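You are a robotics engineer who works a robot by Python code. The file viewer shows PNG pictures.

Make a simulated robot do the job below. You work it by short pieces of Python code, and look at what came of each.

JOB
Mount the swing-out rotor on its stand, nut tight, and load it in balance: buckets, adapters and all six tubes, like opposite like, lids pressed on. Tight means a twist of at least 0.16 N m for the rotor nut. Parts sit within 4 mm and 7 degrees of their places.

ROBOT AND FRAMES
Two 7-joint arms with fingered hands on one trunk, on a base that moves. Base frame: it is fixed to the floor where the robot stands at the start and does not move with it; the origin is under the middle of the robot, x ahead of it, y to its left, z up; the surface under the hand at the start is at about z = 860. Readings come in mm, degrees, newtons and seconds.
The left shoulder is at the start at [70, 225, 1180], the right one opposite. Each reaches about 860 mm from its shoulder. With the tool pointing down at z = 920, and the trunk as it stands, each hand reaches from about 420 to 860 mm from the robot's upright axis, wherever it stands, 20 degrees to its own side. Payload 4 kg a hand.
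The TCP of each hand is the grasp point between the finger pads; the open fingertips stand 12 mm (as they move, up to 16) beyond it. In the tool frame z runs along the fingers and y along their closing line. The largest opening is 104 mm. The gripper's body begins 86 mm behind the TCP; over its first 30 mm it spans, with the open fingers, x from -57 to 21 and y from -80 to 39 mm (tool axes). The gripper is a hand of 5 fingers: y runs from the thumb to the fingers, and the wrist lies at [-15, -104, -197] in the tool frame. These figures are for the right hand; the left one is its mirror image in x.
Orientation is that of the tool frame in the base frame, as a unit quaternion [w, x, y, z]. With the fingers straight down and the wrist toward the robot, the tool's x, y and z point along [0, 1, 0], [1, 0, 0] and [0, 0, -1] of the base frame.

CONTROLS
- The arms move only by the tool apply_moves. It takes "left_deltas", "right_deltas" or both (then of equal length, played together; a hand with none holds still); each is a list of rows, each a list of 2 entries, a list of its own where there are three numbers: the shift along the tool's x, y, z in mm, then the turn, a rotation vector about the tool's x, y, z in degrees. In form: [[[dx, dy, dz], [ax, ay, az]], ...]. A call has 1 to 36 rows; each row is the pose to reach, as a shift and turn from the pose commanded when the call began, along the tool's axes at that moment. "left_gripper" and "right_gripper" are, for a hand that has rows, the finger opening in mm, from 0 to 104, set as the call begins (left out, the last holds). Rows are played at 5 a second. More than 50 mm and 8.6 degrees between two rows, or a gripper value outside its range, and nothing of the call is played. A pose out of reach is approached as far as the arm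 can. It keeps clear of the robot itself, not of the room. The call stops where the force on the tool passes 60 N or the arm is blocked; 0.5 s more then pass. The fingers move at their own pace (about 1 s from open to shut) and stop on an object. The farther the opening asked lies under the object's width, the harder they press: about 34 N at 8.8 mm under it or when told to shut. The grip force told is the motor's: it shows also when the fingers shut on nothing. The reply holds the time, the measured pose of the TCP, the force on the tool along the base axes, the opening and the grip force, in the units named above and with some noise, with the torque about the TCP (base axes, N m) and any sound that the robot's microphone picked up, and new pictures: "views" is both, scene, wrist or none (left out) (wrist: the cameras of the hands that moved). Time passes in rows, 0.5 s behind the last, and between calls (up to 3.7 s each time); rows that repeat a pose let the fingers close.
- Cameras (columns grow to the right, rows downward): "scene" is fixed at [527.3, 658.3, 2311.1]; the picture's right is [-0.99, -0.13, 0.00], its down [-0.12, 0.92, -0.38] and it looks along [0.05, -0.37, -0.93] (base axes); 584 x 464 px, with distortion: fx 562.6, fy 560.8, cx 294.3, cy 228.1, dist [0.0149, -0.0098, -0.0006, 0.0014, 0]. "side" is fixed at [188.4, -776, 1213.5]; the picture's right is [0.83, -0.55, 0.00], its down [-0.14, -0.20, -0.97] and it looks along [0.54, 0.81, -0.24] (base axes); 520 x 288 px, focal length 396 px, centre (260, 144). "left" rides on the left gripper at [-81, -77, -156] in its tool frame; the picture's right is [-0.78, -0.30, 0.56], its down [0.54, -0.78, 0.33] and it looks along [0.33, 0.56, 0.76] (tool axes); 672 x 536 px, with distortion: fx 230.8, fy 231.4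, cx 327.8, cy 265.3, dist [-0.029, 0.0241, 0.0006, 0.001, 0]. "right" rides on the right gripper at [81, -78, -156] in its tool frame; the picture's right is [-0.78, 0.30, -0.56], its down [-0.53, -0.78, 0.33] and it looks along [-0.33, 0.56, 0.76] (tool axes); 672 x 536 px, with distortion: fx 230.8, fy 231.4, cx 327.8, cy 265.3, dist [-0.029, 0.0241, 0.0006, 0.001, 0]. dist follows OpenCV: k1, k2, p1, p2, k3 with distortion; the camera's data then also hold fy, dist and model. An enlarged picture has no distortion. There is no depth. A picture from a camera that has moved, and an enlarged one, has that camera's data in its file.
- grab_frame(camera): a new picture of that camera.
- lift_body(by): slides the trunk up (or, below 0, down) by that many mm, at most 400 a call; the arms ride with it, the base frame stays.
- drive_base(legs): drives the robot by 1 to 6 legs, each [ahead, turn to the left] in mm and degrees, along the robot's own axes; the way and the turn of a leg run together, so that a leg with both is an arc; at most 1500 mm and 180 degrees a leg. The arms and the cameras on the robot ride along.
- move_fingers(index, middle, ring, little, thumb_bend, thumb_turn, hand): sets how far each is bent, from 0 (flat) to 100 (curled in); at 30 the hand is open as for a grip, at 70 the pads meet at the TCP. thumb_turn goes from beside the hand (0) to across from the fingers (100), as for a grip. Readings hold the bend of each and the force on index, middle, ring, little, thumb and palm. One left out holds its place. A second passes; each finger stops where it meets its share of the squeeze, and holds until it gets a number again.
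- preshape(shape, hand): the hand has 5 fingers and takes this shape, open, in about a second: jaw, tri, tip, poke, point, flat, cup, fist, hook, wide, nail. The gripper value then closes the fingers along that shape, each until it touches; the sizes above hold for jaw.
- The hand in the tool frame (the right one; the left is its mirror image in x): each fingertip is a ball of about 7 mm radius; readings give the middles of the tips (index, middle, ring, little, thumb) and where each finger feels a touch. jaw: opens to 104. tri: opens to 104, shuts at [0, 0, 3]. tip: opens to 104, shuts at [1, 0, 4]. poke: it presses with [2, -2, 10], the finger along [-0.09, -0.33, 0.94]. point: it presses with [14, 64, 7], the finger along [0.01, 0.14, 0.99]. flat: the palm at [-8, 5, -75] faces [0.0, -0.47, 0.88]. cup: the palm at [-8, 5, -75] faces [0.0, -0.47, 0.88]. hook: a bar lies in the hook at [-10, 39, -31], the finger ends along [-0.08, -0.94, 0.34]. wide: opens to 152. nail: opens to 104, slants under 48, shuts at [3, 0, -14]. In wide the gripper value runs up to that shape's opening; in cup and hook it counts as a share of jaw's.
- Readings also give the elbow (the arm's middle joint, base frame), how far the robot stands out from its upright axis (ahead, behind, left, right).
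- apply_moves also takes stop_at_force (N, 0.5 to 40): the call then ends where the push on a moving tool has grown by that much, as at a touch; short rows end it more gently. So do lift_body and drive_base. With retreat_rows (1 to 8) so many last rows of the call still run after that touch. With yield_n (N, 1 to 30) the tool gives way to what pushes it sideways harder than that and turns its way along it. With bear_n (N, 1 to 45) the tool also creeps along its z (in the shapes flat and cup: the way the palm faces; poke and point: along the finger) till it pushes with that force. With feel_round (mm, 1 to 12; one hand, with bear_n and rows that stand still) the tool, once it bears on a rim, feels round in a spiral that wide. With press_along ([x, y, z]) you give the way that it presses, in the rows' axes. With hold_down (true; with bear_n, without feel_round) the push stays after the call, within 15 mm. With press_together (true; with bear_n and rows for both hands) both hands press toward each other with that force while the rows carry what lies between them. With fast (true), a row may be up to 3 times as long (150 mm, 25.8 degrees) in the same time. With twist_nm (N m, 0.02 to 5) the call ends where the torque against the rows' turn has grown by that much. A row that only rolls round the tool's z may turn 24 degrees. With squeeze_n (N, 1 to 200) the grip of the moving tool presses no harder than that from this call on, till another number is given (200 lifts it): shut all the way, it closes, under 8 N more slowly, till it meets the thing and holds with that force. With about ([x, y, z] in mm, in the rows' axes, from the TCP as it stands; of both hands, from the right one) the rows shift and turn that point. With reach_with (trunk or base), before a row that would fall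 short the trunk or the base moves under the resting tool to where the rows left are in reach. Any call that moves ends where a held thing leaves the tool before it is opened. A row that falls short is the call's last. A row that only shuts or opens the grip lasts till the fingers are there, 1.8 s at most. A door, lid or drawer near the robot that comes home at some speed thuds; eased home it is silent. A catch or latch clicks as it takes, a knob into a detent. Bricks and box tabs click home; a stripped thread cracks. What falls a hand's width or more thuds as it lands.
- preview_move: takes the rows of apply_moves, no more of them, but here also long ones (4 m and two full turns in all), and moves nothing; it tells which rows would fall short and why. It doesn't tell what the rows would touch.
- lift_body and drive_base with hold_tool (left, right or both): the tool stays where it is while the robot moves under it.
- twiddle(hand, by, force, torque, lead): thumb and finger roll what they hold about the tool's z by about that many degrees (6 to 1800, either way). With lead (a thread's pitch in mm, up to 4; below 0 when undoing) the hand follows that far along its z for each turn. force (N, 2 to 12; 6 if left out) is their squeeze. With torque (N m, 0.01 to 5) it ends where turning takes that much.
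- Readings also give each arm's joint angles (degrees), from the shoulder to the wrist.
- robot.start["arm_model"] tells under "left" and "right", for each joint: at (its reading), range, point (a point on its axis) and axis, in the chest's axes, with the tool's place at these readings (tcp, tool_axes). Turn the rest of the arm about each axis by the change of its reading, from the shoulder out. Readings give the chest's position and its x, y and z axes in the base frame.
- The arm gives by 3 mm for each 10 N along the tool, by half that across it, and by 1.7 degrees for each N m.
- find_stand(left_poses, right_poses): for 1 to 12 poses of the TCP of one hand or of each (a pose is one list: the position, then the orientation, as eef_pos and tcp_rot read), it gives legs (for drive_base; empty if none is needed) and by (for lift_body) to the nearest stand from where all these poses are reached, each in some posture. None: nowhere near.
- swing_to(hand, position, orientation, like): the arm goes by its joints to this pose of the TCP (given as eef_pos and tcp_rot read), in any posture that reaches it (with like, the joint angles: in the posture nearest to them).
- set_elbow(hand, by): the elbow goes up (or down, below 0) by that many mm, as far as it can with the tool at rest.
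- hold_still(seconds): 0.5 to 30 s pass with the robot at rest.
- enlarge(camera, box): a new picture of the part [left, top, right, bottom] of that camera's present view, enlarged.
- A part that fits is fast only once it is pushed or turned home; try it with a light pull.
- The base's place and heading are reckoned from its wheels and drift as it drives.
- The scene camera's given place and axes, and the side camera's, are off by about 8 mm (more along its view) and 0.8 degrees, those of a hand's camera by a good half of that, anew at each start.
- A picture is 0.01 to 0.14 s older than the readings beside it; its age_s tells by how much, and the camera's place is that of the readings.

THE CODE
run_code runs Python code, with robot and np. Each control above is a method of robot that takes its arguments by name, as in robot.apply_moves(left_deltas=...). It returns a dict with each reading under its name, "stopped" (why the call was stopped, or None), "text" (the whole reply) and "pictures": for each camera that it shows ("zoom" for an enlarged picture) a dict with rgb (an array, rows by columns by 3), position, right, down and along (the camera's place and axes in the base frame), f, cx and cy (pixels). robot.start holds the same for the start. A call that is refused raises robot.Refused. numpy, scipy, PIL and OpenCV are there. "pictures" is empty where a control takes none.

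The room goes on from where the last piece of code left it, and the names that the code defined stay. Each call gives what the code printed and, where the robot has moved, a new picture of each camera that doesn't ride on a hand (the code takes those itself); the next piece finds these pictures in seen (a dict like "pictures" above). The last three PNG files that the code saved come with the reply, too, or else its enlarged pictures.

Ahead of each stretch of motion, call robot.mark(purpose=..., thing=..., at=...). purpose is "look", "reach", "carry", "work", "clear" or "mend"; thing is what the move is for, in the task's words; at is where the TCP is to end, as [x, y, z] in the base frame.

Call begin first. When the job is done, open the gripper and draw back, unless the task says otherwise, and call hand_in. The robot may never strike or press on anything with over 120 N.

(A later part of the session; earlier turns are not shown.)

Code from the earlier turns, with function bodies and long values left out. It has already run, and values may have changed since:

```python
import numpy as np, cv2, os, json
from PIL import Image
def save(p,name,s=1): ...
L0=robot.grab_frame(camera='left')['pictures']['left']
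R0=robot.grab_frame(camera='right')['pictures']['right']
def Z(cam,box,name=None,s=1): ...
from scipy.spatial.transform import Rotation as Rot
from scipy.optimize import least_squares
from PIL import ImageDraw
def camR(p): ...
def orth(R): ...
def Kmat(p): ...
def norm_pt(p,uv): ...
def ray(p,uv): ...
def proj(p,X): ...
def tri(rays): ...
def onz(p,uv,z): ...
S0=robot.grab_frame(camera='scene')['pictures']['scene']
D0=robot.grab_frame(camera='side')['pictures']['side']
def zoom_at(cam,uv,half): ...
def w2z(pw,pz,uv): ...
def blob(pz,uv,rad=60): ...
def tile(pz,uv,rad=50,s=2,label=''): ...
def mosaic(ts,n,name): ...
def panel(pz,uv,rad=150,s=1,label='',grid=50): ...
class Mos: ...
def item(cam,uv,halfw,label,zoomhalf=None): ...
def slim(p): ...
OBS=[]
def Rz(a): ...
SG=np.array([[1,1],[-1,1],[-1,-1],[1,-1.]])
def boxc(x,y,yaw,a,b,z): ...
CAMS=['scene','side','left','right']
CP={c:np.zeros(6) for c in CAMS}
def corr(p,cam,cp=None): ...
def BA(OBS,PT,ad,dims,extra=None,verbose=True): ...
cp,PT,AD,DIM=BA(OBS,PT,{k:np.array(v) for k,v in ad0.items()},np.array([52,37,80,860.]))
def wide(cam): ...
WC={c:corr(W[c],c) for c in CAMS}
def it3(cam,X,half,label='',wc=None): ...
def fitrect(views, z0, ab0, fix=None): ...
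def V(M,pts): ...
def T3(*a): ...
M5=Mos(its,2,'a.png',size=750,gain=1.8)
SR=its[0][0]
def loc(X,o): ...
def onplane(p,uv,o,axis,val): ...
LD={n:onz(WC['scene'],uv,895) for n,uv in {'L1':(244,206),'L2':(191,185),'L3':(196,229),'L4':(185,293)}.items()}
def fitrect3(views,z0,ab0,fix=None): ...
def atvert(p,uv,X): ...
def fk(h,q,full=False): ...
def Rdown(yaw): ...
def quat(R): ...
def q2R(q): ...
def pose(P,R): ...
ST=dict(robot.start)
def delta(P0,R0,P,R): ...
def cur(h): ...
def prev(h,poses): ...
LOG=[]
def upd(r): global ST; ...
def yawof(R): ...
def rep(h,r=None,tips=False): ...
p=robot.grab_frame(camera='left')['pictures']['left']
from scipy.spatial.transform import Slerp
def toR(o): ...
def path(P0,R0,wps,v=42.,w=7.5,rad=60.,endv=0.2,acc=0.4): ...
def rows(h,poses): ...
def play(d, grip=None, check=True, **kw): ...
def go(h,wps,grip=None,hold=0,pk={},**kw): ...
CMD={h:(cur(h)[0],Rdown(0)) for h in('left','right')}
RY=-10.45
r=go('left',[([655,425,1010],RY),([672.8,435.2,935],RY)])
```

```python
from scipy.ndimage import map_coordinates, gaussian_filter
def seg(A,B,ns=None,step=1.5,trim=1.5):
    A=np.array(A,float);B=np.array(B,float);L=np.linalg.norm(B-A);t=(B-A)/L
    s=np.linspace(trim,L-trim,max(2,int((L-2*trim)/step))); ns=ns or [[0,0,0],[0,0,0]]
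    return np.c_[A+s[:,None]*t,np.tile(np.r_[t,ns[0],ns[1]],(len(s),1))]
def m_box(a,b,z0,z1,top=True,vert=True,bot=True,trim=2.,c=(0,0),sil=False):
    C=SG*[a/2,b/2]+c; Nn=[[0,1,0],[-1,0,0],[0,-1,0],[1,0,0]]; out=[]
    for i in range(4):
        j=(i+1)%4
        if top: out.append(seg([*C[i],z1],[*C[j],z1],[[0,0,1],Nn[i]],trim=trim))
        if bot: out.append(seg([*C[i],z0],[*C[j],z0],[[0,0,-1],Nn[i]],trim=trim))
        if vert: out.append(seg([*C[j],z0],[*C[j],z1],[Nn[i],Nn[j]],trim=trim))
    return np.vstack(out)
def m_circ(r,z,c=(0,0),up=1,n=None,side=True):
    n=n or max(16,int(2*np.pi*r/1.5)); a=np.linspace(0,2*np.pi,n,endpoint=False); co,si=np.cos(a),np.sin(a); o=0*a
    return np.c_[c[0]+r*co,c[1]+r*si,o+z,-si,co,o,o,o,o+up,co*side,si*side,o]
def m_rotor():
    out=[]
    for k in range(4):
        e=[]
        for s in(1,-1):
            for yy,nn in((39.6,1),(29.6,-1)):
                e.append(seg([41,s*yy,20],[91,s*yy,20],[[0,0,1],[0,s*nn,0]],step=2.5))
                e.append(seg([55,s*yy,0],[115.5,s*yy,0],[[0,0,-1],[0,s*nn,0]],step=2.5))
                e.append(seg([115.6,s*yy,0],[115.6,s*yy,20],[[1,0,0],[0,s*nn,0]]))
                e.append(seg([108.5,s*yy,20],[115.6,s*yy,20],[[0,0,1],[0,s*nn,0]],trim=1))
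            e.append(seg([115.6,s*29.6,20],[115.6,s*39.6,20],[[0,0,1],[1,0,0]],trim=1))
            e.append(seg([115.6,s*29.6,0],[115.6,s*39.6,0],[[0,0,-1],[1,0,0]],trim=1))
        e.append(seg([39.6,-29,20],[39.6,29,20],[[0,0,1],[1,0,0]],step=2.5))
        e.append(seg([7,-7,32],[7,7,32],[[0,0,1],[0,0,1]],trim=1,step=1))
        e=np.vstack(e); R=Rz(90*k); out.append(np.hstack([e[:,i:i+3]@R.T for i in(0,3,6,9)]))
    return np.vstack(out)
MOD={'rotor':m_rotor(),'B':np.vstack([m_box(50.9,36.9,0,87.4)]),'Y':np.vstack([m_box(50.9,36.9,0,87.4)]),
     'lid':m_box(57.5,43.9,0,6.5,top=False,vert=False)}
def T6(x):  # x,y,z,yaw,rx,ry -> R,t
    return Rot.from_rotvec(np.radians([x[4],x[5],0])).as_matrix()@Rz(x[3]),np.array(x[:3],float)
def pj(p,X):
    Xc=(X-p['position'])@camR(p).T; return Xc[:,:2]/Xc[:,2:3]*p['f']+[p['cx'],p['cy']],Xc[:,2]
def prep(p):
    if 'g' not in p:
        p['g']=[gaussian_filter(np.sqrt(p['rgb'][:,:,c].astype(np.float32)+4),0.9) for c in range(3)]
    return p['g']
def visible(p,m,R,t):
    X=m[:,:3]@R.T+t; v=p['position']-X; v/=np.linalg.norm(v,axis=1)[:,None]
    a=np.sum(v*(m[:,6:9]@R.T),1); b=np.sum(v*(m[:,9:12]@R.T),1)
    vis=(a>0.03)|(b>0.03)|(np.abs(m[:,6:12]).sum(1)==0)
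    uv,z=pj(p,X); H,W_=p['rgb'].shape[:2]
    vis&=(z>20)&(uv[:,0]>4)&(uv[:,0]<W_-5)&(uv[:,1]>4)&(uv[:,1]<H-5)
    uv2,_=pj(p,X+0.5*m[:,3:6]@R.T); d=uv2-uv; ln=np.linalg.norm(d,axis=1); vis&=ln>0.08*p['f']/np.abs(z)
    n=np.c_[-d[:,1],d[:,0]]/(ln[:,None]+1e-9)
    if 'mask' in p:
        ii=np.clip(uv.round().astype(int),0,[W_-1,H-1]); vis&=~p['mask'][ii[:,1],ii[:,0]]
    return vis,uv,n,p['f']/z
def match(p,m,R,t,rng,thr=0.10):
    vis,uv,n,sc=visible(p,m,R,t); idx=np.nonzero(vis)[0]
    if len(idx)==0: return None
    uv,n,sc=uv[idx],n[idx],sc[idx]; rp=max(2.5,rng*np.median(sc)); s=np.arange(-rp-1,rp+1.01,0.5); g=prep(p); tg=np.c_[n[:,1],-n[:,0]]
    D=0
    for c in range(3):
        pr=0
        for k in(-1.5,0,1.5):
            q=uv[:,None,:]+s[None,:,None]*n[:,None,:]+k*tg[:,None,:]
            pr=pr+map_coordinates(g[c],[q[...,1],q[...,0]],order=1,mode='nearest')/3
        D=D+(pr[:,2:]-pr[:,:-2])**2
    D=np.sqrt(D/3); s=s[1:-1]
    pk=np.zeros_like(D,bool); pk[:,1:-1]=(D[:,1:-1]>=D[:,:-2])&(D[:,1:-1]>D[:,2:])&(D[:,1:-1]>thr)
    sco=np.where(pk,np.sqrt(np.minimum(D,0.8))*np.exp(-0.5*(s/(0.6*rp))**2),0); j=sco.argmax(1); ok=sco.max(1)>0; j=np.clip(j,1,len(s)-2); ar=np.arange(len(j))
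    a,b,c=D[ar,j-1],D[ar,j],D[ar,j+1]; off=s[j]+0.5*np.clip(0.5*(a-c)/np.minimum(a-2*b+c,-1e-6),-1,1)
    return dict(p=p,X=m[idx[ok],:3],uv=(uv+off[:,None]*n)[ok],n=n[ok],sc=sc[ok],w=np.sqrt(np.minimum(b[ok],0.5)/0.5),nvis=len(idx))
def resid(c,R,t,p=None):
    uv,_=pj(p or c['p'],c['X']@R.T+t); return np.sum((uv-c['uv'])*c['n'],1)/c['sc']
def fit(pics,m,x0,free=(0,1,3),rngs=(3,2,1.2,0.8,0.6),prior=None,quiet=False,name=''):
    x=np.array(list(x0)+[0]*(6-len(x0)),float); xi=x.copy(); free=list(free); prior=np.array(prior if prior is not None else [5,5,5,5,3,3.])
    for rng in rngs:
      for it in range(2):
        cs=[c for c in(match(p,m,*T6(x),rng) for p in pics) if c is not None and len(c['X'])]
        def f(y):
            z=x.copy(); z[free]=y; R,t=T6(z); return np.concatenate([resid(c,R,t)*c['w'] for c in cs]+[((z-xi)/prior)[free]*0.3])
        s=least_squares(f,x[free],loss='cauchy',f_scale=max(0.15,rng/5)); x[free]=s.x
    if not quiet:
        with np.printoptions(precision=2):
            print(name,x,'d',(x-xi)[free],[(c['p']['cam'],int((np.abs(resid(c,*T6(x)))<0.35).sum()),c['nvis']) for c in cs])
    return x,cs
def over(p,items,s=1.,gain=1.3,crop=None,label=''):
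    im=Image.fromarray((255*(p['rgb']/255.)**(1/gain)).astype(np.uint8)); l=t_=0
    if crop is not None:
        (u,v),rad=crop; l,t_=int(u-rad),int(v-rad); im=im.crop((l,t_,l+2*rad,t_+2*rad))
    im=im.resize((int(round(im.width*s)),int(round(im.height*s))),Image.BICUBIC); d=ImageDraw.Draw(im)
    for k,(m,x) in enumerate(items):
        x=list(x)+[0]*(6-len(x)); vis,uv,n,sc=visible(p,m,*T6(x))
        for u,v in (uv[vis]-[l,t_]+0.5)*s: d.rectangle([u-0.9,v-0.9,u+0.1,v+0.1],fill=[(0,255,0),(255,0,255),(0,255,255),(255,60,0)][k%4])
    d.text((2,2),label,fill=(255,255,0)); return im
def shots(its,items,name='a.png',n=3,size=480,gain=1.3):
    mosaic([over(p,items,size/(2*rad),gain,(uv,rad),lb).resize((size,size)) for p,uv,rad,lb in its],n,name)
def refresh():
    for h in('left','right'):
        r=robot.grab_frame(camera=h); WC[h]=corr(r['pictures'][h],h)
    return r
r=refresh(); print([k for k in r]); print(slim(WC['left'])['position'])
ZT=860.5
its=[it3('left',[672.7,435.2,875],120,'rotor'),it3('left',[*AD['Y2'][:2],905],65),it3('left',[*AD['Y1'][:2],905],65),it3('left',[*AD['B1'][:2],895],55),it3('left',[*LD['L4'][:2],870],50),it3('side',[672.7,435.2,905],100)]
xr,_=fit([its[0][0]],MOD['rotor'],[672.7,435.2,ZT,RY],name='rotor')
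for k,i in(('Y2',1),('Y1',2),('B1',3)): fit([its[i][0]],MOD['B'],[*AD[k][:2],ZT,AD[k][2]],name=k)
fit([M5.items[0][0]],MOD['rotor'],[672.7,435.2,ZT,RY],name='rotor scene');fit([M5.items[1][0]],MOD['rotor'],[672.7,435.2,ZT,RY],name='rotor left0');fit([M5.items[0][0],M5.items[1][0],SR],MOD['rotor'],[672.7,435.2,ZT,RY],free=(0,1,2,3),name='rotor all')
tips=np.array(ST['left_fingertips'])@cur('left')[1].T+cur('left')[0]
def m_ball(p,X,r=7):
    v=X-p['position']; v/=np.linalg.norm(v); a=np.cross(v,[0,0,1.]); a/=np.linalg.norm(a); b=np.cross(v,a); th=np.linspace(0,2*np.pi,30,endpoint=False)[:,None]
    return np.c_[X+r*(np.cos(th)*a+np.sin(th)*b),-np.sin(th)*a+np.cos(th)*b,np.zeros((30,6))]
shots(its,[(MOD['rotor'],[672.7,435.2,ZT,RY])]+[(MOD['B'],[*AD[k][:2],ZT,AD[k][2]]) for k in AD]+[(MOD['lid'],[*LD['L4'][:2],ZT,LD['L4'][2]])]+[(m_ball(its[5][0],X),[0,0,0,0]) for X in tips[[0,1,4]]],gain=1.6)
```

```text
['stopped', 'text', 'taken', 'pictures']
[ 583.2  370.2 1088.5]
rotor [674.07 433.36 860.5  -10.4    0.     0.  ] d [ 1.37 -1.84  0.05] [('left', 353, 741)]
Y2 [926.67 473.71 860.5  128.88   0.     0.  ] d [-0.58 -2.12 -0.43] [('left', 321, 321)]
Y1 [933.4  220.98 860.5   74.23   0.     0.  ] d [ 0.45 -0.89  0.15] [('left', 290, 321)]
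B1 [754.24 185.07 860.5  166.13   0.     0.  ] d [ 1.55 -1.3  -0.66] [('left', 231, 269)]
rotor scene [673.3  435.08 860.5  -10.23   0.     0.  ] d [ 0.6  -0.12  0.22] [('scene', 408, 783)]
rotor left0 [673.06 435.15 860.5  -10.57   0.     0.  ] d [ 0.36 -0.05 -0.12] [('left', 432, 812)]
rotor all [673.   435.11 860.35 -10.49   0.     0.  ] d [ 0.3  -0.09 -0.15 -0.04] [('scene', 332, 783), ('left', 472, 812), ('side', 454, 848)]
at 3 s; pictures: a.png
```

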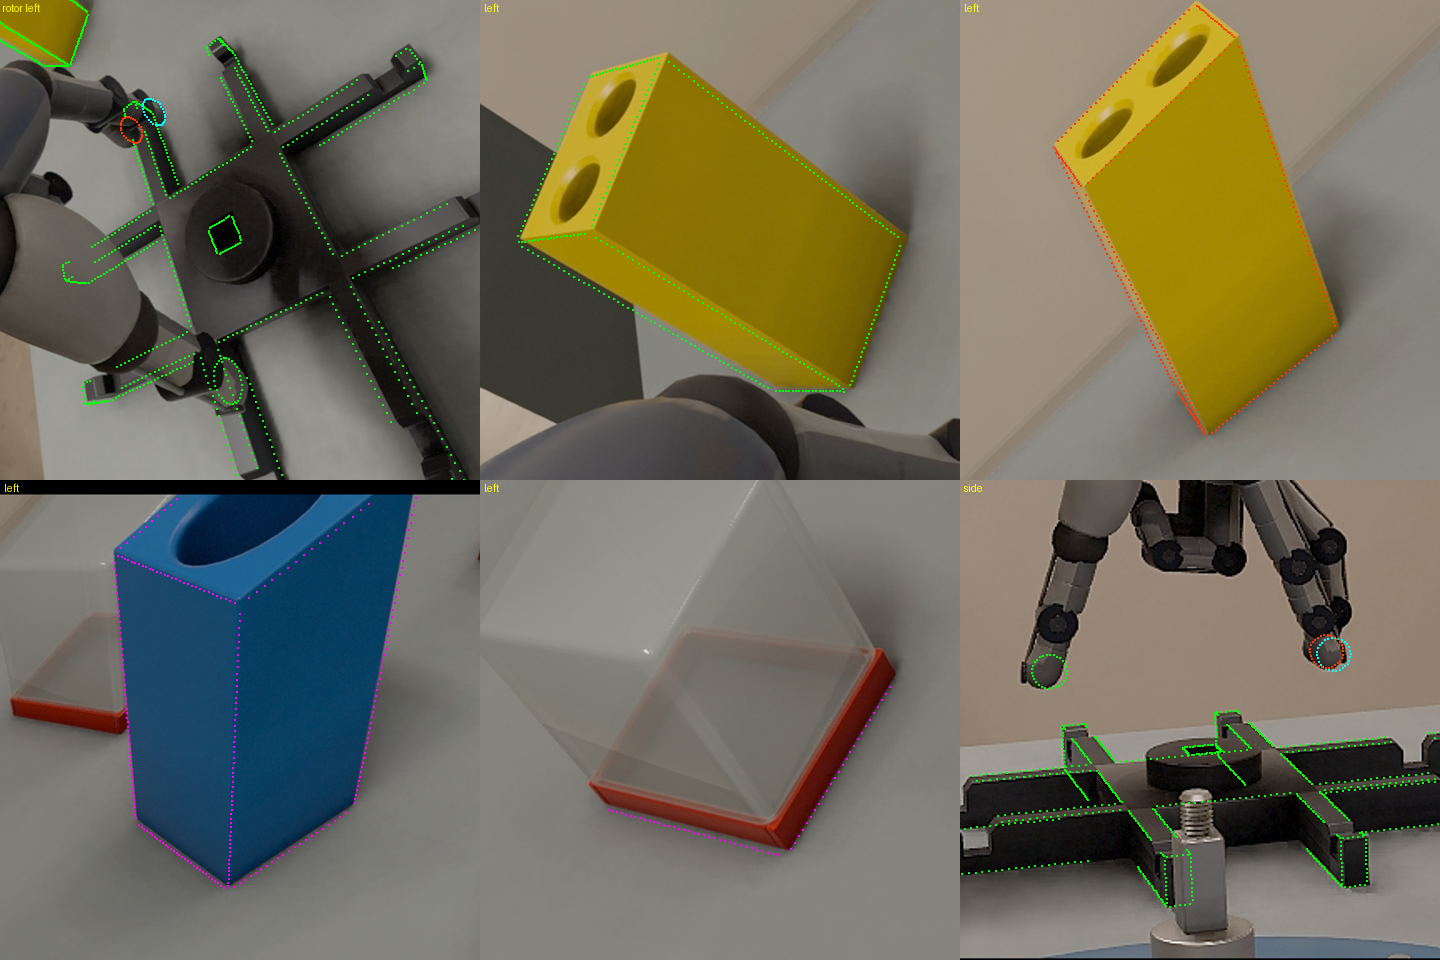

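```python
OBJ={'rotor0':np.array([673.0,435.1,RY])}; OBJ.update({k:np.array(v) for k,v in AD.items()})
PTS={k:np.array(v) for k,v in PT.items()}
GR=[]   # groups: dict(cam,pid,raw,kind,obj,X,uv,n,w)
STAND=0; ODO={0:np.zeros(3)}; PP={}
def addpt(name,cam,raw,uv,pid,s=0.25,X=None):
    nn=norm_pt(raw,uv)[0]
    GR.append(dict(cam=cam,pid=pid,pos=np.array(raw['position'],float),R=orth(camR(raw)),obj=name,X=np.zeros((2,3)) if X is None else np.array([X,X],float),nn=np.array([nn,nn]),n=np.eye(2),w=np.ones(2)/s))
def addedges(name,c,x,pid,N=40,s=0.5):
    e=resid(c,*T6(x)); i=np.nonzero(np.abs(e)<0.4)[0]
    if len(i)<8: return
    i=i[np.linspace(0,len(i)-1,min(N,len(i))).astype(int)]; p=c['p']; raw=p['raw']
    GR.append(dict(cam=p['cam'],pid=pid,pos=np.array(raw['position'],float),R=orth(camR(raw)),obj=name,X=c['X'][i],nn=(c['uv'][i]-[p['cx'],p['cy']])/p['f'],n=c['n'][i],w=np.ones(len(i))/s))
for n,c,p,uv,s in OBS:
    pid=(c,0,0) if c in('left','right') else None
    if isinstance(n,str): addpt(n,c,p,uv,pid,s)
    else: addpt(n[0],c,p,uv,pid,s*1.2,X=np.r_[SG[n[2]]*[50.9/2,36.9/2],87.4 if n[1]=='t' else 0])
TIPOBS=[] # (cam,raw,uv,Xrobot,pid,sigma)
def GBA(verbose=True):
    global ZT
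    pids=sorted({g['pid'] for g in GR if g['pid']}|{t[4] for t in TIPOBS},key=str); stands=sorted({p[2] for p in pids}-{0})
    keys=[('c',c) for c in CAMS]+[('o',k) for k in OBJ]+[('p',k) for k in PTS]+[('h',k) for k in pids]+[('s',k) for k in stands]+[('z',0)]
    val={('c',c):CP[c] for c in CAMS}; val.update({('o',k):OBJ[k] for k in OBJ}); val.update({('p',k):PTS[k] for k in PTS}); val.update({('h',k):PP.get(k,np.zeros(6)) for k in pids}); val.update({('s',k):ODO.get(k,np.zeros(3)) for k in stands}); val[('z',0)]=np.array([ZT])
    sl={};o=0
    for k in keys: sl[k]=slice(o,o+len(val[k])); o+=len(val[k])
    x0=np.concatenate([val[k] for k in keys])
    def rv(v): return cv2.Rodrigues(np.radians(v))[0]
    def hand2vis(x,pid,pos,R):
        h=x[sl[('h',pid)]]; pos=pos+h[:3]; R=R@rv(h[3:]).T
        if pid[2]:
            s=x[sl[('s',pid[2])]]; Q=Rz(s[2]); pos=Q@(pos-C0)+C0+[s[0],s[1],0]; R=R@Q.T
        return pos,R
    terms=[]
    def mk(g):
        dep=[('c',g['cam'])]+([('h',g['pid'])] if g['pid'] else [])+([('s',g['pid'][2])] if g['pid'] and g['pid'][2] else [])+([('o',g['obj']),('z',0)] if g['obj'] in OBJ else [('p',g['obj'])])
        def f(x):
            pos,R=g['pos'],g['R']
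            if g['pid']: pos,R=hand2vis(x,g['pid'],pos,R)
            if g['obj'] in OBJ: o=x[sl[('o',g['obj'])]]; X=g['X']@Rz(o[2]).T+[o[0],o[1],x[-1]]
            else: X=g['X']+x[sl[('p',g['obj'])]]
            cp=x[sl[('c',g['cam'])]]; Xc=((X-pos)@R.T-cp[:3])@rv(cp[3:])
            return np.sum((Xc[:,:2]-g['nn']*Xc[:,2:3])*g['n'],1)/np.sqrt(1+0.5*np.sum(g['nn']**2,1))*g['w']
        return dep,f
    terms=[mk(g) for g in GR]
    def mt(t):
        cam,raw,uv,X,pid,s=t; nn=norm_pt(raw,uv)[0]; R=orth(camR(raw)); pos=np.array(raw['position'],float)
        def f(x):
            Xv=X if cam==pid[0] else hand2vis(x,pid,X,np.eye(3))[0]; cp=x[sl[('c',cam)]]; Xc=((Xv-pos)@R.T-cp[:3])@rv(cp[3:]); return (Xc[:2]-nn*Xc[2])/s
        return [('c',cam),('h',pid)]+([('s',pid[2])] if pid[2] else []),f
    terms+=[mt(t) for t in TIPOBS]; nd=len(terms)
    for c in CAMS:
        sp_,sr=((6,0.5) if c in('scene','side') else (3,0.3)); terms.append(([('c',c)],lambda x,c=c,sg=np.array([sp_,sp_,1.5*sp_,sr,sr,sr]):x[sl[('c',c)]]/sg))
    for k in pids: terms.append(([('h',k)],lambda x,k=k:x[sl[('h',k)]]/[.4,.4,.4,.05,.05,.05]))
    for k in stands: terms.append(([('s',k)],lambda x,k=k:x[sl[('s',k)]]/[10,10,2]))
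    terms.append(([('z',0)],lambda x:(x[-1:]-860)/3))
    def geo(x):
        S=np.array([x[sl[('p',k)]] for k in('s1','s2','s3','s4')]); Rr=np.array([x[sl[('p',k)]] for k in('r1','r2','r3')])
        return np.r_[S[:,2]-S[:,2].mean(),Rr[:,2]-Rr[:,2].mean(),S.mean(0)[:2]-x[sl[('p','spin')]][:2]]/0.1
    terms.append(([('p',k) for k in('s1','s2','s3','s4','r1','r2','r3','spin')],geo))
    x=x0.copy()
    for it in range(6):
        H=np.zeros((len(x),)*2); b=np.zeros(len(x)); rs=[]
        for ti,(dep,f) in enumerate(terms):
            r=f(x); ii=np.concatenate([np.arange(len(x))[sl[k]] for k in dep]); J=np.zeros((len(r),len(ii)))
            for j,i in enumerate(ii): x[i]+=1e-4; J[:,j]=(f(x)-r)/1e-4; x[i]-=1e-4
            w=1/np.sqrt(1+(r/2)**2) if ti<nd else np.ones(len(r)); H[np.ix_(ii,ii)]+=J.T@(J*w[:,None]); b[ii]+=J.T@(r*w); rs.append(r)
        dx=np.linalg.solve(H+1e-9*np.eye(len(x)),-b); x+=dx
        if np.abs(dx).max()<0.01: break
    sd=np.sqrt(np.diag(np.linalg.inv(H+1e-9*np.eye(len(x)))))
    for k in keys:
        v=x[sl[k]].copy()
        if k[0]=='z': ZT=float(v[0])
        else: {'c':CP,'o':OBJ,'p':PTS,'h':PP,'s':ODO}[k[0]][k[1]]=v
    if verbose:
        with np.printoptions(precision=2):
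            for c in CAMS: print(c,CP[c],sd[sl[('c',c)]])
            print('spin',PTS['spin'],sd[sl[('p','spin')]],'ZT %.2f'%ZT,'rms %.2f'%np.sqrt(np.mean(np.concatenate(rs[:nd])**2)))
            for k in pids[-12:]: print(k,PP[k])
            for k in stands: print('odo',k,ODO[k])
    WC['scene']=corr(S0,'scene'); WC['side']=corr(D0,'side')
C0=np.array([541.,112.,0])
pid=('left',1,0)
x,cs=fit([its[0][0]],MOD['rotor'],[674,433.4,ZT,RY],free=range(6),name='rotor'); addedges('rotor0',cs[0],x,pid,80)
for k,i in(('Y2',1),('Y1',2),('B1',3)):
    x,cs=fit([its[i][0]],MOD['B'],[*AD[k][:2],ZT,AD[k][2]],free=(0,1,2,3),name=k); addedges(k,cs[0],x,pid,30,0.7)
for p,pd in((M5.items[0][0],None),(M5.items[1][0],('left',0,0)),(SR,None)):
    x,cs=fit([p],MOD['rotor'],[673,435.1,ZT,RY],free=(0,1,2,3),quiet=True); addedges('rotor0',cs[0],x,pd,40,0.8)
p,uv0,rad,_=its[5]
def frompanel(it,xy,i,n=3,size=480):
    p,uv0,rad,_=it; return np.array([int(uv0[0]-rad),int(uv0[1]-rad)])+(np.array([xy[0]-(i%n)*size,xy[1]-(i//n)*size])+0.5)/(size/(2*rad))-0.5
TIPOBS.append(('side',p['raw'],frompanel(its[5],(1044.5,671),5),tips[4],pid,0.7)); TIPOBS.append(('side',p['raw'],frompanel(its[5],(1329,653),5),tips[0],pid,0.9))
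old=dict(PTS); GBA(); print(OBJ['rotor0'],PTS['spin']-old['spin'])
```

```text
rotor [673.53 433.06 862.15 -10.42   0.07   0.34] d [-0.47 -0.34  1.65  0.03  0.07  0.34] [('left', 451, 737)]
Y2 [926.71 473.72 860.48 128.88   0.     0.  ] d [-0.54 -2.11 -0.02 -0.44] [('left', 321, 321)]
Y1 [932.75 221.24 860.81  74.18   0.     0.  ] d [-0.2  -0.63  0.31  0.11] [('left', 294, 321)]
B1 [754.15 185.16 860.62 166.11   0.     0.  ] d [ 1.46 -1.2   0.12 -0.69] [('left', 228, 269)]
scene [ 5.27 -2.21  0.64 -0.96  0.33  0.25] [2.38 2.49 1.3  0.08 0.09 0.11]
side [-2.2  -0.19  2.43  0.14  0.24 -0.17] [2.67 0.83 1.93 0.02 0.12 0.05]
left [ 5.   -2.15 -0.42  0.21  0.16  0.25] [1.34 1.   1.17 0.08 0.07 0.1 ]
right [-1.52  0.33 -1.14 -0.35 -0.02 -0.1 ] [1.66 1.37 0.99 0.09 0.09 0.11]
spin [540.55 110.07 965.24] [0.89 1.72 0.76] ZT 861.19 rms 0.49
('left', 0, 0) [ 0.42 -0.15 -0.28 -0.04  0.05  0.01]
('left', 1, 0) [-0.38  0.13  0.27  0.02 -0.05 -0.02]
('right', 0, 0) [-0.02  0.02 -0.01 -0.    0.01 -0.  ]
[673.1 431.  -10.6] [-0.7 -2.5  0.5]
at 3 s; pictures: none, as the robot has not moved
```

```python
REF0={k:np.array(v) for k,v in old.items()}
def cv(X):
    A=np.array([REF0[k] for k in REF0]+[[*AD[k][:2],860.5] for k in AD]); B=np.array([PTS[k] for k in REF0]+[[*OBJ[k][:2],ZT] for k in AD])
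    a,b=A.mean(0),B.mean(0); A=A-a;B=B-b; th=np.degrees(np.arctan2(np.sum(A[:,0]*B[:,1]-A[:,1]*B[:,0]),np.sum(A[:,:2]*B[:,:2])))
    return Rz(th)@(np.array(X[:3],float)-a)+b,th
def aim(h,P,o):
    # command that brings the measured pose to (P,o), by the present offset
    Pm,Rm=cur(h); Pc,Rc=CMD[h]; return np.array(P,float)-(Pm-Pc),(Rc@Rm.T)@toR(o)
print(cv([541.3,112.5,920.4]))
r=go('left',[aim('left',[673.4,431.8,879],-10.55)],pk=dict(v=25))
refresh()
its=[it3('left',[673,431,880],75,'rotor'),it3('side',[673,431,890],70)]
tips=np.array(ST['left_fingertips'])@cur('left')[1].T+cur('left')[0]
shots(its,[(MOD['rotor'],[*OBJ['rotor0'][:2],ZT,OBJ['rotor0'][2]])]+[(m_ball(its[1][0],X),[0,0,0,0]) for X in tips[[0,1,4]]],gain=1.8,n=2,size=600)
x,cs=fit([its[0][0]],MOD['rotor'],[*OBJ['rotor0'][:2],ZT,OBJ['rotor0'][2]],free=(0,1,2,3),name='rotor')
```

```text
(array([540.2, 110. , 921.1]), np.float64(-0.19198969174387237))
t=4.7 left pos [676.  429.9 879.3] yaw -10.39 z-axis tilt [-0.15  0.18] | meas-cmd [ 1.4  0.8 -1.9] [-0.13  0.34  0.31]
   F [0.1, 0.3, -0.2] M [-0.02, 0.0, 0.01] w 102.1 gf 0.0 ff [0.0, 0.0, 0.0, 0.0, 0.0, 0.0] q [ 50.  44. -30.  63.  58. -64. -11.] elbow [ 268.  448. 1034.] chest z 1178.9
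   * left joints allow a turn about the tool's z of : [40.0, -120.0]
rotor [672.55 430.95 862.11 -10.42   0.     0.  ] d [-0.5  -0.07  0.91  0.22] [('left', 340, 542)]
at 5 s; pictures: scene, side, a.png
```

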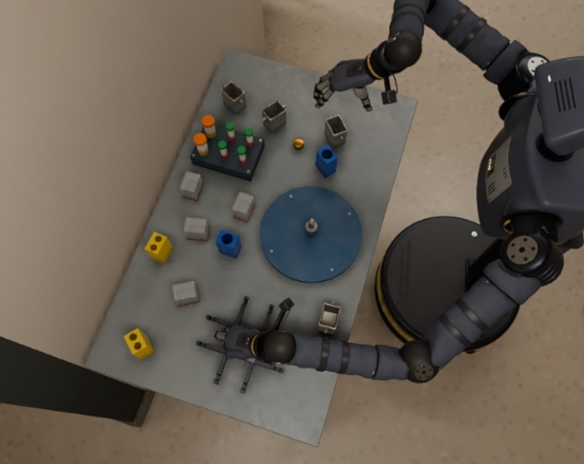

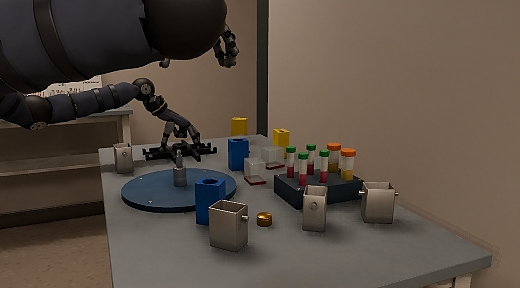

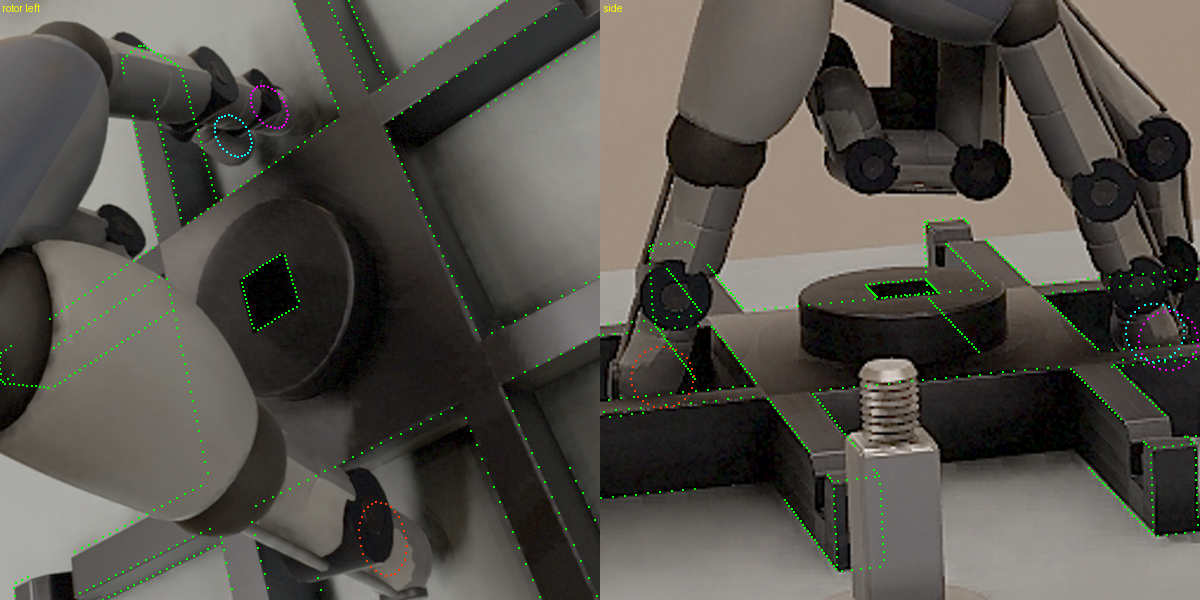

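```python
def tipsof(h): 
    P,R=cur(h); return np.array(ST[h+'_fingertips'])@R.T+P
pid=('left',2,0); addedges('rotor0',cs[0],x,pid,60)
tl=tipsof('left'); tr=tipsof('right')
its=[it3('left',tl[4],18,'thumb'),it3('left',(tl[0]+tl[1])/2,24,'fing'),it3('side',tl[4],18,'thumb'),it3('right',tr[4],18,'thumb'),it3('right',(tr[0]+tr[1])/2,24,'fing'),it3('scene',tr[4],22,'rthumb')]
ts=[]
for (p,uv,rad,lb),T in zip(its,[tl[[4]],tl[[0,1]],tl[[4]],tr[[4]],tr[[0,1,2]],tr[[4]]]):
    ts.append(over(p,[(m_ball(p,X),[0,0,0,0]) for X in T],480/(2*rad),1.8,(uv,rad),lb).resize((480,480)))
mosaic(ts,3,'a.png')
```

```text
at 5 s; pictures: a.png
```

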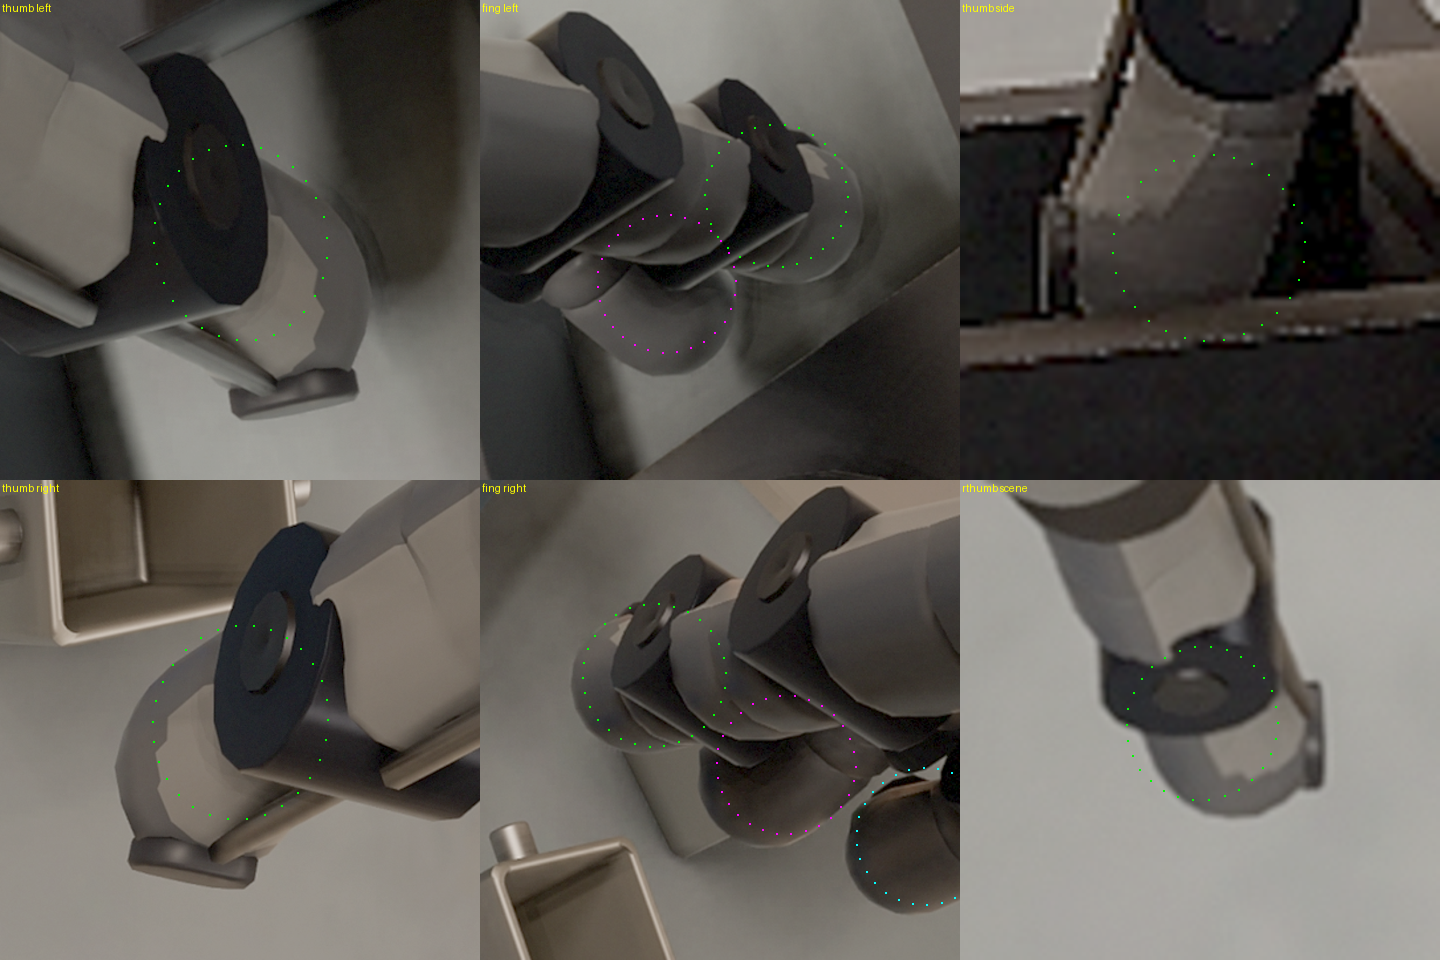

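```python
TIPOBS.clear(); GBA(); print(OBJ['rotor0'])
Pm,Rm=cur('left'); Pc,Rc=CMD['left']
tgt=np.array([*OBJ['rotor0'][:2],878.5]); Pn=Pc+(tgt-Pm)*[0.8,0.8,1]
r=play({'left':[(Pn,Rc)]*5},{'left':60}); rep('left',r,True); print(r['text'])
```

```text
scene [ 4.96 -2.38  0.78 -0.96  0.32  0.25] [3.   2.52 2.18 0.07 0.09 0.12]
side [-1.89 -0.75  3.03  0.14  0.25 -0.18] [2.71 1.87 2.   0.02 0.13 0.05]
left [ 4.62 -2.61 -0.16  0.23  0.17  0.27] [1.8  1.77 2.08 0.09 0.07 0.11]
right [-1.3  -0.31 -1.12 -0.35 -0.02 -0.1 ] [1.82 1.81 2.03 0.1  0.09 0.11]
spin [541.11 110.18 965.69] [1.87 1.75 1.87] ZT 861.67 rms 0.49
('left', 0, 0) [ 0.37 -0.17 -0.17 -0.03  0.04  0.03]
('left', 1, 0) [-0.5   0.12  0.45  0.03 -0.06  0.  ]
('left', 2, 0) [ 0.16  0.02 -0.32 -0.    0.01 -0.05]
('right', 0, 0) [-0.01  0.02 -0.   -0.    0.01 -0.  ]
[673.5 431.  -10.6]
t=6.2 left pos [673.1 432.1 879.6] yaw -10.46 z-axis tilt [-0.22  0.26] | meas-cmd [ 0.47  2.14 -0.8 ] [-0.04  0.41  0.24]
   F [1.3, -1.5, -0.3] M [-0.04, 0.04, -0.05] w 73.5 gf 34.1 ff [17.9, 15.9, 0.0, 0.1, 32.0, 0.0] q [ 49.  44. -30.  63.  58. -64. -12.] elbow [ 265.  449. 1036.] chest z 1178.9
   tips [[-8.3, 44.9, 3.6], [8.0, 46.4, 4.3], [24.1, -6.6, -62.1], [35.9, -7.8, -68.0], [-0.5, -42.8, 4.1]]
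   * left_mean force : [1.38, -0.85, -0.16]
   * left_touch : [[-8.6, 41.8, 4.4], [9.3, 42.5, 4.3], None, None, [0.5, -38.6, 3.9]]
   * right_mean force : [-0.22, 0.05, 0.24]
   * left joints allow a turn about the tool's z of : [40.0, -120.0]
time: 6.2
left_eef_pos: [673.1, 432.1, 879.6]
left_tcp_rot: [-0.003, 0.769, 0.64, 0.0]
left_wrist_force: [1.3, -1.5, -0.3]
left_mean force: [1.38, -0.85, -0.16]
left_moment: [-0.04, 0.04, -0.05]
left_gripper_width: 73.5
left_gripper_force: 34.1
left_shape: tri
left_bend: [40.0, 40.0, 100.0, 100.0, 46.0, 99.0]
left_finger forces: [17.9, 15.9, 0.0, 0.1, 32.0, 0.0]
left_fingertips: [[-8.3, 44.9, 3.6], [8.0, 46.4, 4.3], [24.1, -6.6, -62.1], [35.9, -7.8, -68.0], [-0.5, -42.8, 4.1]]
left_touch: [[-8.6, 41.8, 4.4], [9.3, 42.5, 4.3], -, -, [0.5, -38.6, 3.9]]
left_joint angles: [49.2, 44.4, -29.5, 63.3, 58.3, -64.0, -11.5]
left_elbow: [264.9, 448.8, 1035.8]
right_eef_pos: [498.5, -101.8, 1181.5]
right_tcp_rot: [0.0, 0.707, 0.707, -0.001]
right_wrist_force: [-0.1, 0.6, 0.1]
right_mean force: [-0.22, 0.05, 0.24]
right_moment: [0.01, 0.0, -0.02]
right_gripper_width: 103.8
right_gripper_force: 0.0
right_shape: jaw
right_bend: [30.0, 30.0, 30.0, 30.0, 30.0, 97.0]
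right_finger forces: [0.1, 0.0, 0.1, 0.0, 0.0, 0.1]
right_fingertips: [[6.1, 57.6, 3.3], [-11.4, 58.7, 3.8], [-27.6, 59.0, 0.3], [-42.7, 57.3, -17.9], [0.3, -58.8, 1.6]]
right_joint angles: [101.7, 33.6, -65.7, 110.8, -106.6, 105.9, -109.6]
right_elbow: [348.6, -392.5, 1246.2]
left joints allow a turn about the tool's z of: [40.0, -120.0]
trunk travel left (down, up): [-675.0, 265.0]
robot x, y, heading: [-1.2, -2.7, 0.2]
stands out: [747.0, 270.0, 526.0, 466.0]
chest position: [1.0, 0.5, 1178.9]
chest axes: [[1.0, -0.0001, -0.0007], [0.0001, 1.0, 0.0001], [0.0007, -0.0001, 1.0]]
at 6 s; pictures: scene, side
```

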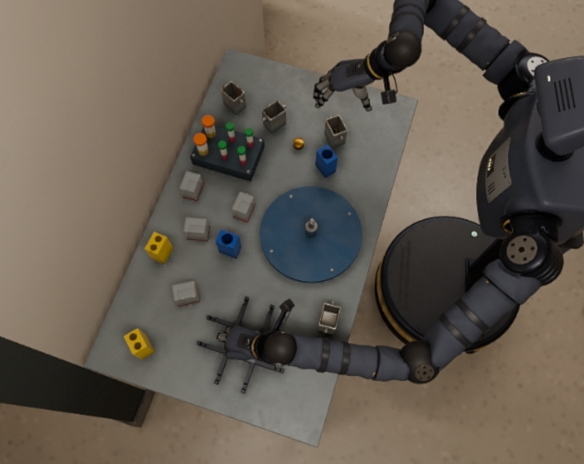

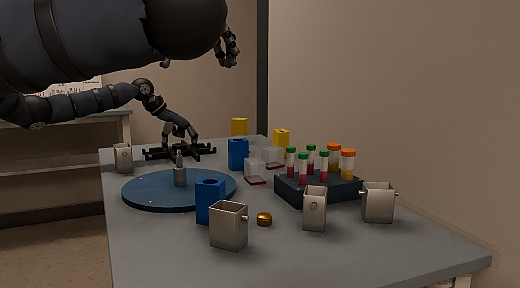

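```python
refresh(); p=it3('left',[673,431,880],75)[0]
x,cs=fit([p],MOD['rotor'],[*OBJ['rotor0'][:2]+[1,0],ZT,-10.5],free=(0,1,2,3),name='rotor')
def toolpose(p):
    # tool pose that belongs to a hand picture's (uncorrected) camera data
    raw=p['raw'] if 'raw' in p else p; Rc=orth(camR(raw)); Rm,tm=MOUNT[p['cam']]; R=Rc.T@Rm; return np.array(raw['position'])-R@tm,R
MOUNT={}
for h,pw in(('left',L0),('right',R0)):
    P=np.array(robot.start[h+'_eef_pos']); R=q2R(robot.start[h+'_tcp_rot']); MOUNT[h]=(orth(camR(pw))@R,R.T@(pw['position']-P))
print(toolpose(p)[0],cur('left')[0])
def inhand(p,x):
    P,R=toolpose(p); Ro,t=T6(x); return R.T@Ro,R.T@(t-P)
def toolfor(ih,t,yaw):
    R=Rz(yaw)@ih[0].T; return np.array(t,float)-R@ih[1],R
def objat(h,ih):
    P,R=cur(h); Ro=R@ih[0]; yaw=np.degrees(np.arctan2(Ro[1,0],Ro[0,0])); rv=np.degrees(Rot.from_matrix(Ro@Rz(yaw).T).as_rotvec()); return np.r_[P+R@ih[1],yaw,rv[:2]]
IH=inhand(p,x); print(IH[1])
SP=PTS['spin'].copy(); SY=np.mean([np.degrees(np.arctan2(*(PTS[k]-SP)[1::-1]))%90-45 for k in('s1','s2','s3','s4')]); print(SP,SY)
P,R=toolfor(IH,[SP[0],SP[1],SP[2]+9],SY); print(P)
robot.mark(purpose='carry',thing='swing-out rotor',at=[541,110,940])
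Pc,Rc=CMD['left']
r=go('left',[(Pc+[0,0,140],Rc),(P+[0,0,35],R),(P,R)],pk=dict(v=36,rad=50,acc=0.3))
```

```text
rotor [674.92 431.05 861.03 -10.73   0.     0.  ] d [ 0.38  0.08 -0.64 -0.23] [('left', 185, 550)]
[670.6 430.6 878.8] [673.1 432.1 879.6]
[ 1.2  4.2 17.8]
[541.1 110.2 965.7] -10.769625138370278
[536.8 109.7 992.5]
t=10.7 left pos [535.6 110.6 994.2] yaw -10.71 z-axis tilt [-0.38  0.28] | meas-cmd [-1.2   0.9   1.75] [ 0.06  0.16 -0.19]
   F [-0.8, 0.3, -9.8] M [-0.03, 0.02, 0.0] w 73.5 gf 34.1 ff [16.8, 14.9, 0.0, 0.0, 31.6, 0.0] q [  54.   29.  -44.  116.   39. -101.   44.] elbow [ 317.  375. 1021.] chest z 1180.4
   * left_touch : [[-9.6, 41.1, 4.7], [8.3, 41.2, 4.2], None, None, [0.1, -39.4, 3.9]]
   * left joints allow a turn about the tool's z of : [210.0, -140.0]
at 11 s; pictures: scene, side, 155_zoom.png
```

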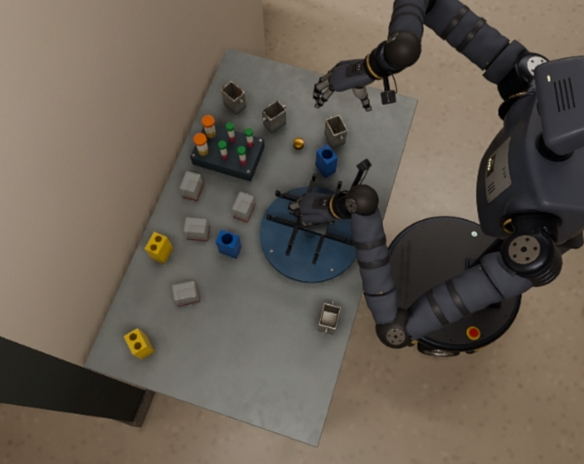

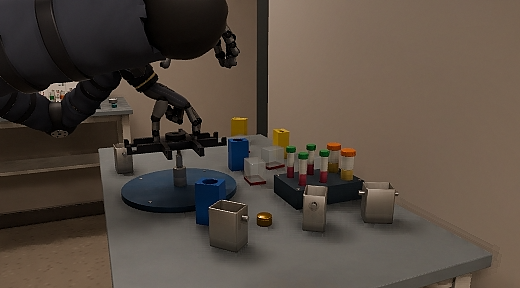

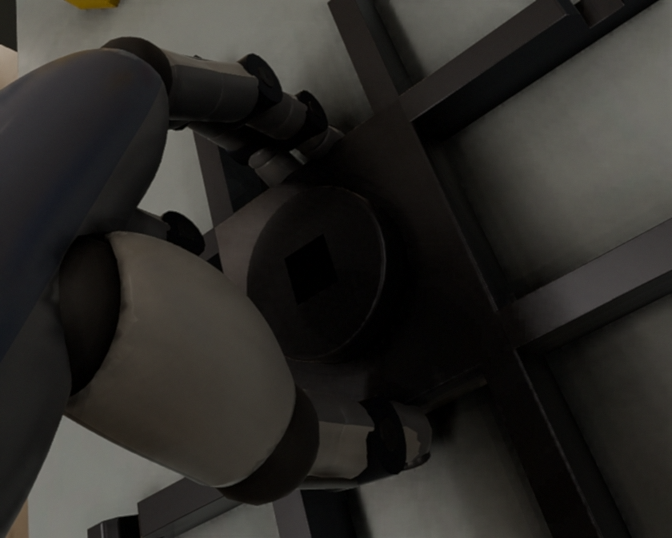

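```python
print('pose2 cam',toolpose(its[0][0])[0],'reading',LOG[-3]['left_eef_pos'])
for g in GR:
    if g['pid']==('left',1,0):
        Rm,tm=MOUNT['left']; print('pose1 cam',g['pos']-g['R'].T@Rm@tm,LOG[-4]['left_eef_pos']); break
r=refresh(); print(r['text'])
print('now cam',toolpose(corr(robot.grab_frame(camera='left')['pictures']['left'],'left',np.zeros(6)))[0],'reading',cur('left')[0],'cmd',CMD['left'][0])
x0=objat('left',IH); print(x0)
C=x0[:3]+[0,0,10]
its=[it3('scene',C,130,'rotor'),it3('side',C-[0,0,15],75,'rotor'),it3('left',C,110,'rotor'),it3('right',C,130,'rotor')]
xs,cs=fit([its[0][0],its[1][0],its[3][0]],MOD['rotor'],x0,free=range(6),name='fixed')
xs2,cs=fit([its[0][0],its[1][0]],MOD['rotor'],xs,free=range(6),name='fixed only')
xh,ch=fit([its[2][0]],MOD['rotor'],xs,free=range(6),name='hand')
MOD['spin']=np.vstack([m_box(13,13,-44.4,-14,bot=False,trim=1.5),m_circ(4,0,side=False),m_circ(15.9,-44.4)])
shots(its,[(MOD['rotor'],xs),(MOD['spin'],[*SP,SY])],n=2,size=650,gain=1.7)
```

```text
pose2 cam [674.  428.1 880.3] reading [676.0, 429.9, 879.3]
pose1 cam [672.4 436.7 932.5] [671.6, 437.9, 932.8]
taken
now cam [533.3 109.1 992.4] reading [535.6 110.6 994.2] cmd [536.8 109.7 992.5]
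[539.9 111.1 976.4 -11.    0.1   0.2]
fixed [538.78 110.46 975.32 -10.97  -0.6    0.03] d [-1.08 -0.62 -1.1  -0.01 -0.66 -0.12] [('scene', 197, 816), ('side', 322, 848), ('right', 147, 747)]
fixed only [535.28 111.15 975.29 -10.98  -0.65   0.03] d [-3.49  0.69 -0.03 -0.01 -0.05 -0.01] [('scene', 354, 816), ('side', 547, 848)]
hand [537.78 109.86 972.82 -10.84   0.31   0.18] d [-1.   -0.6  -2.5   0.13  0.91  0.15] [('left', 240, 701)]
at 11 s; pictures: a.png
```

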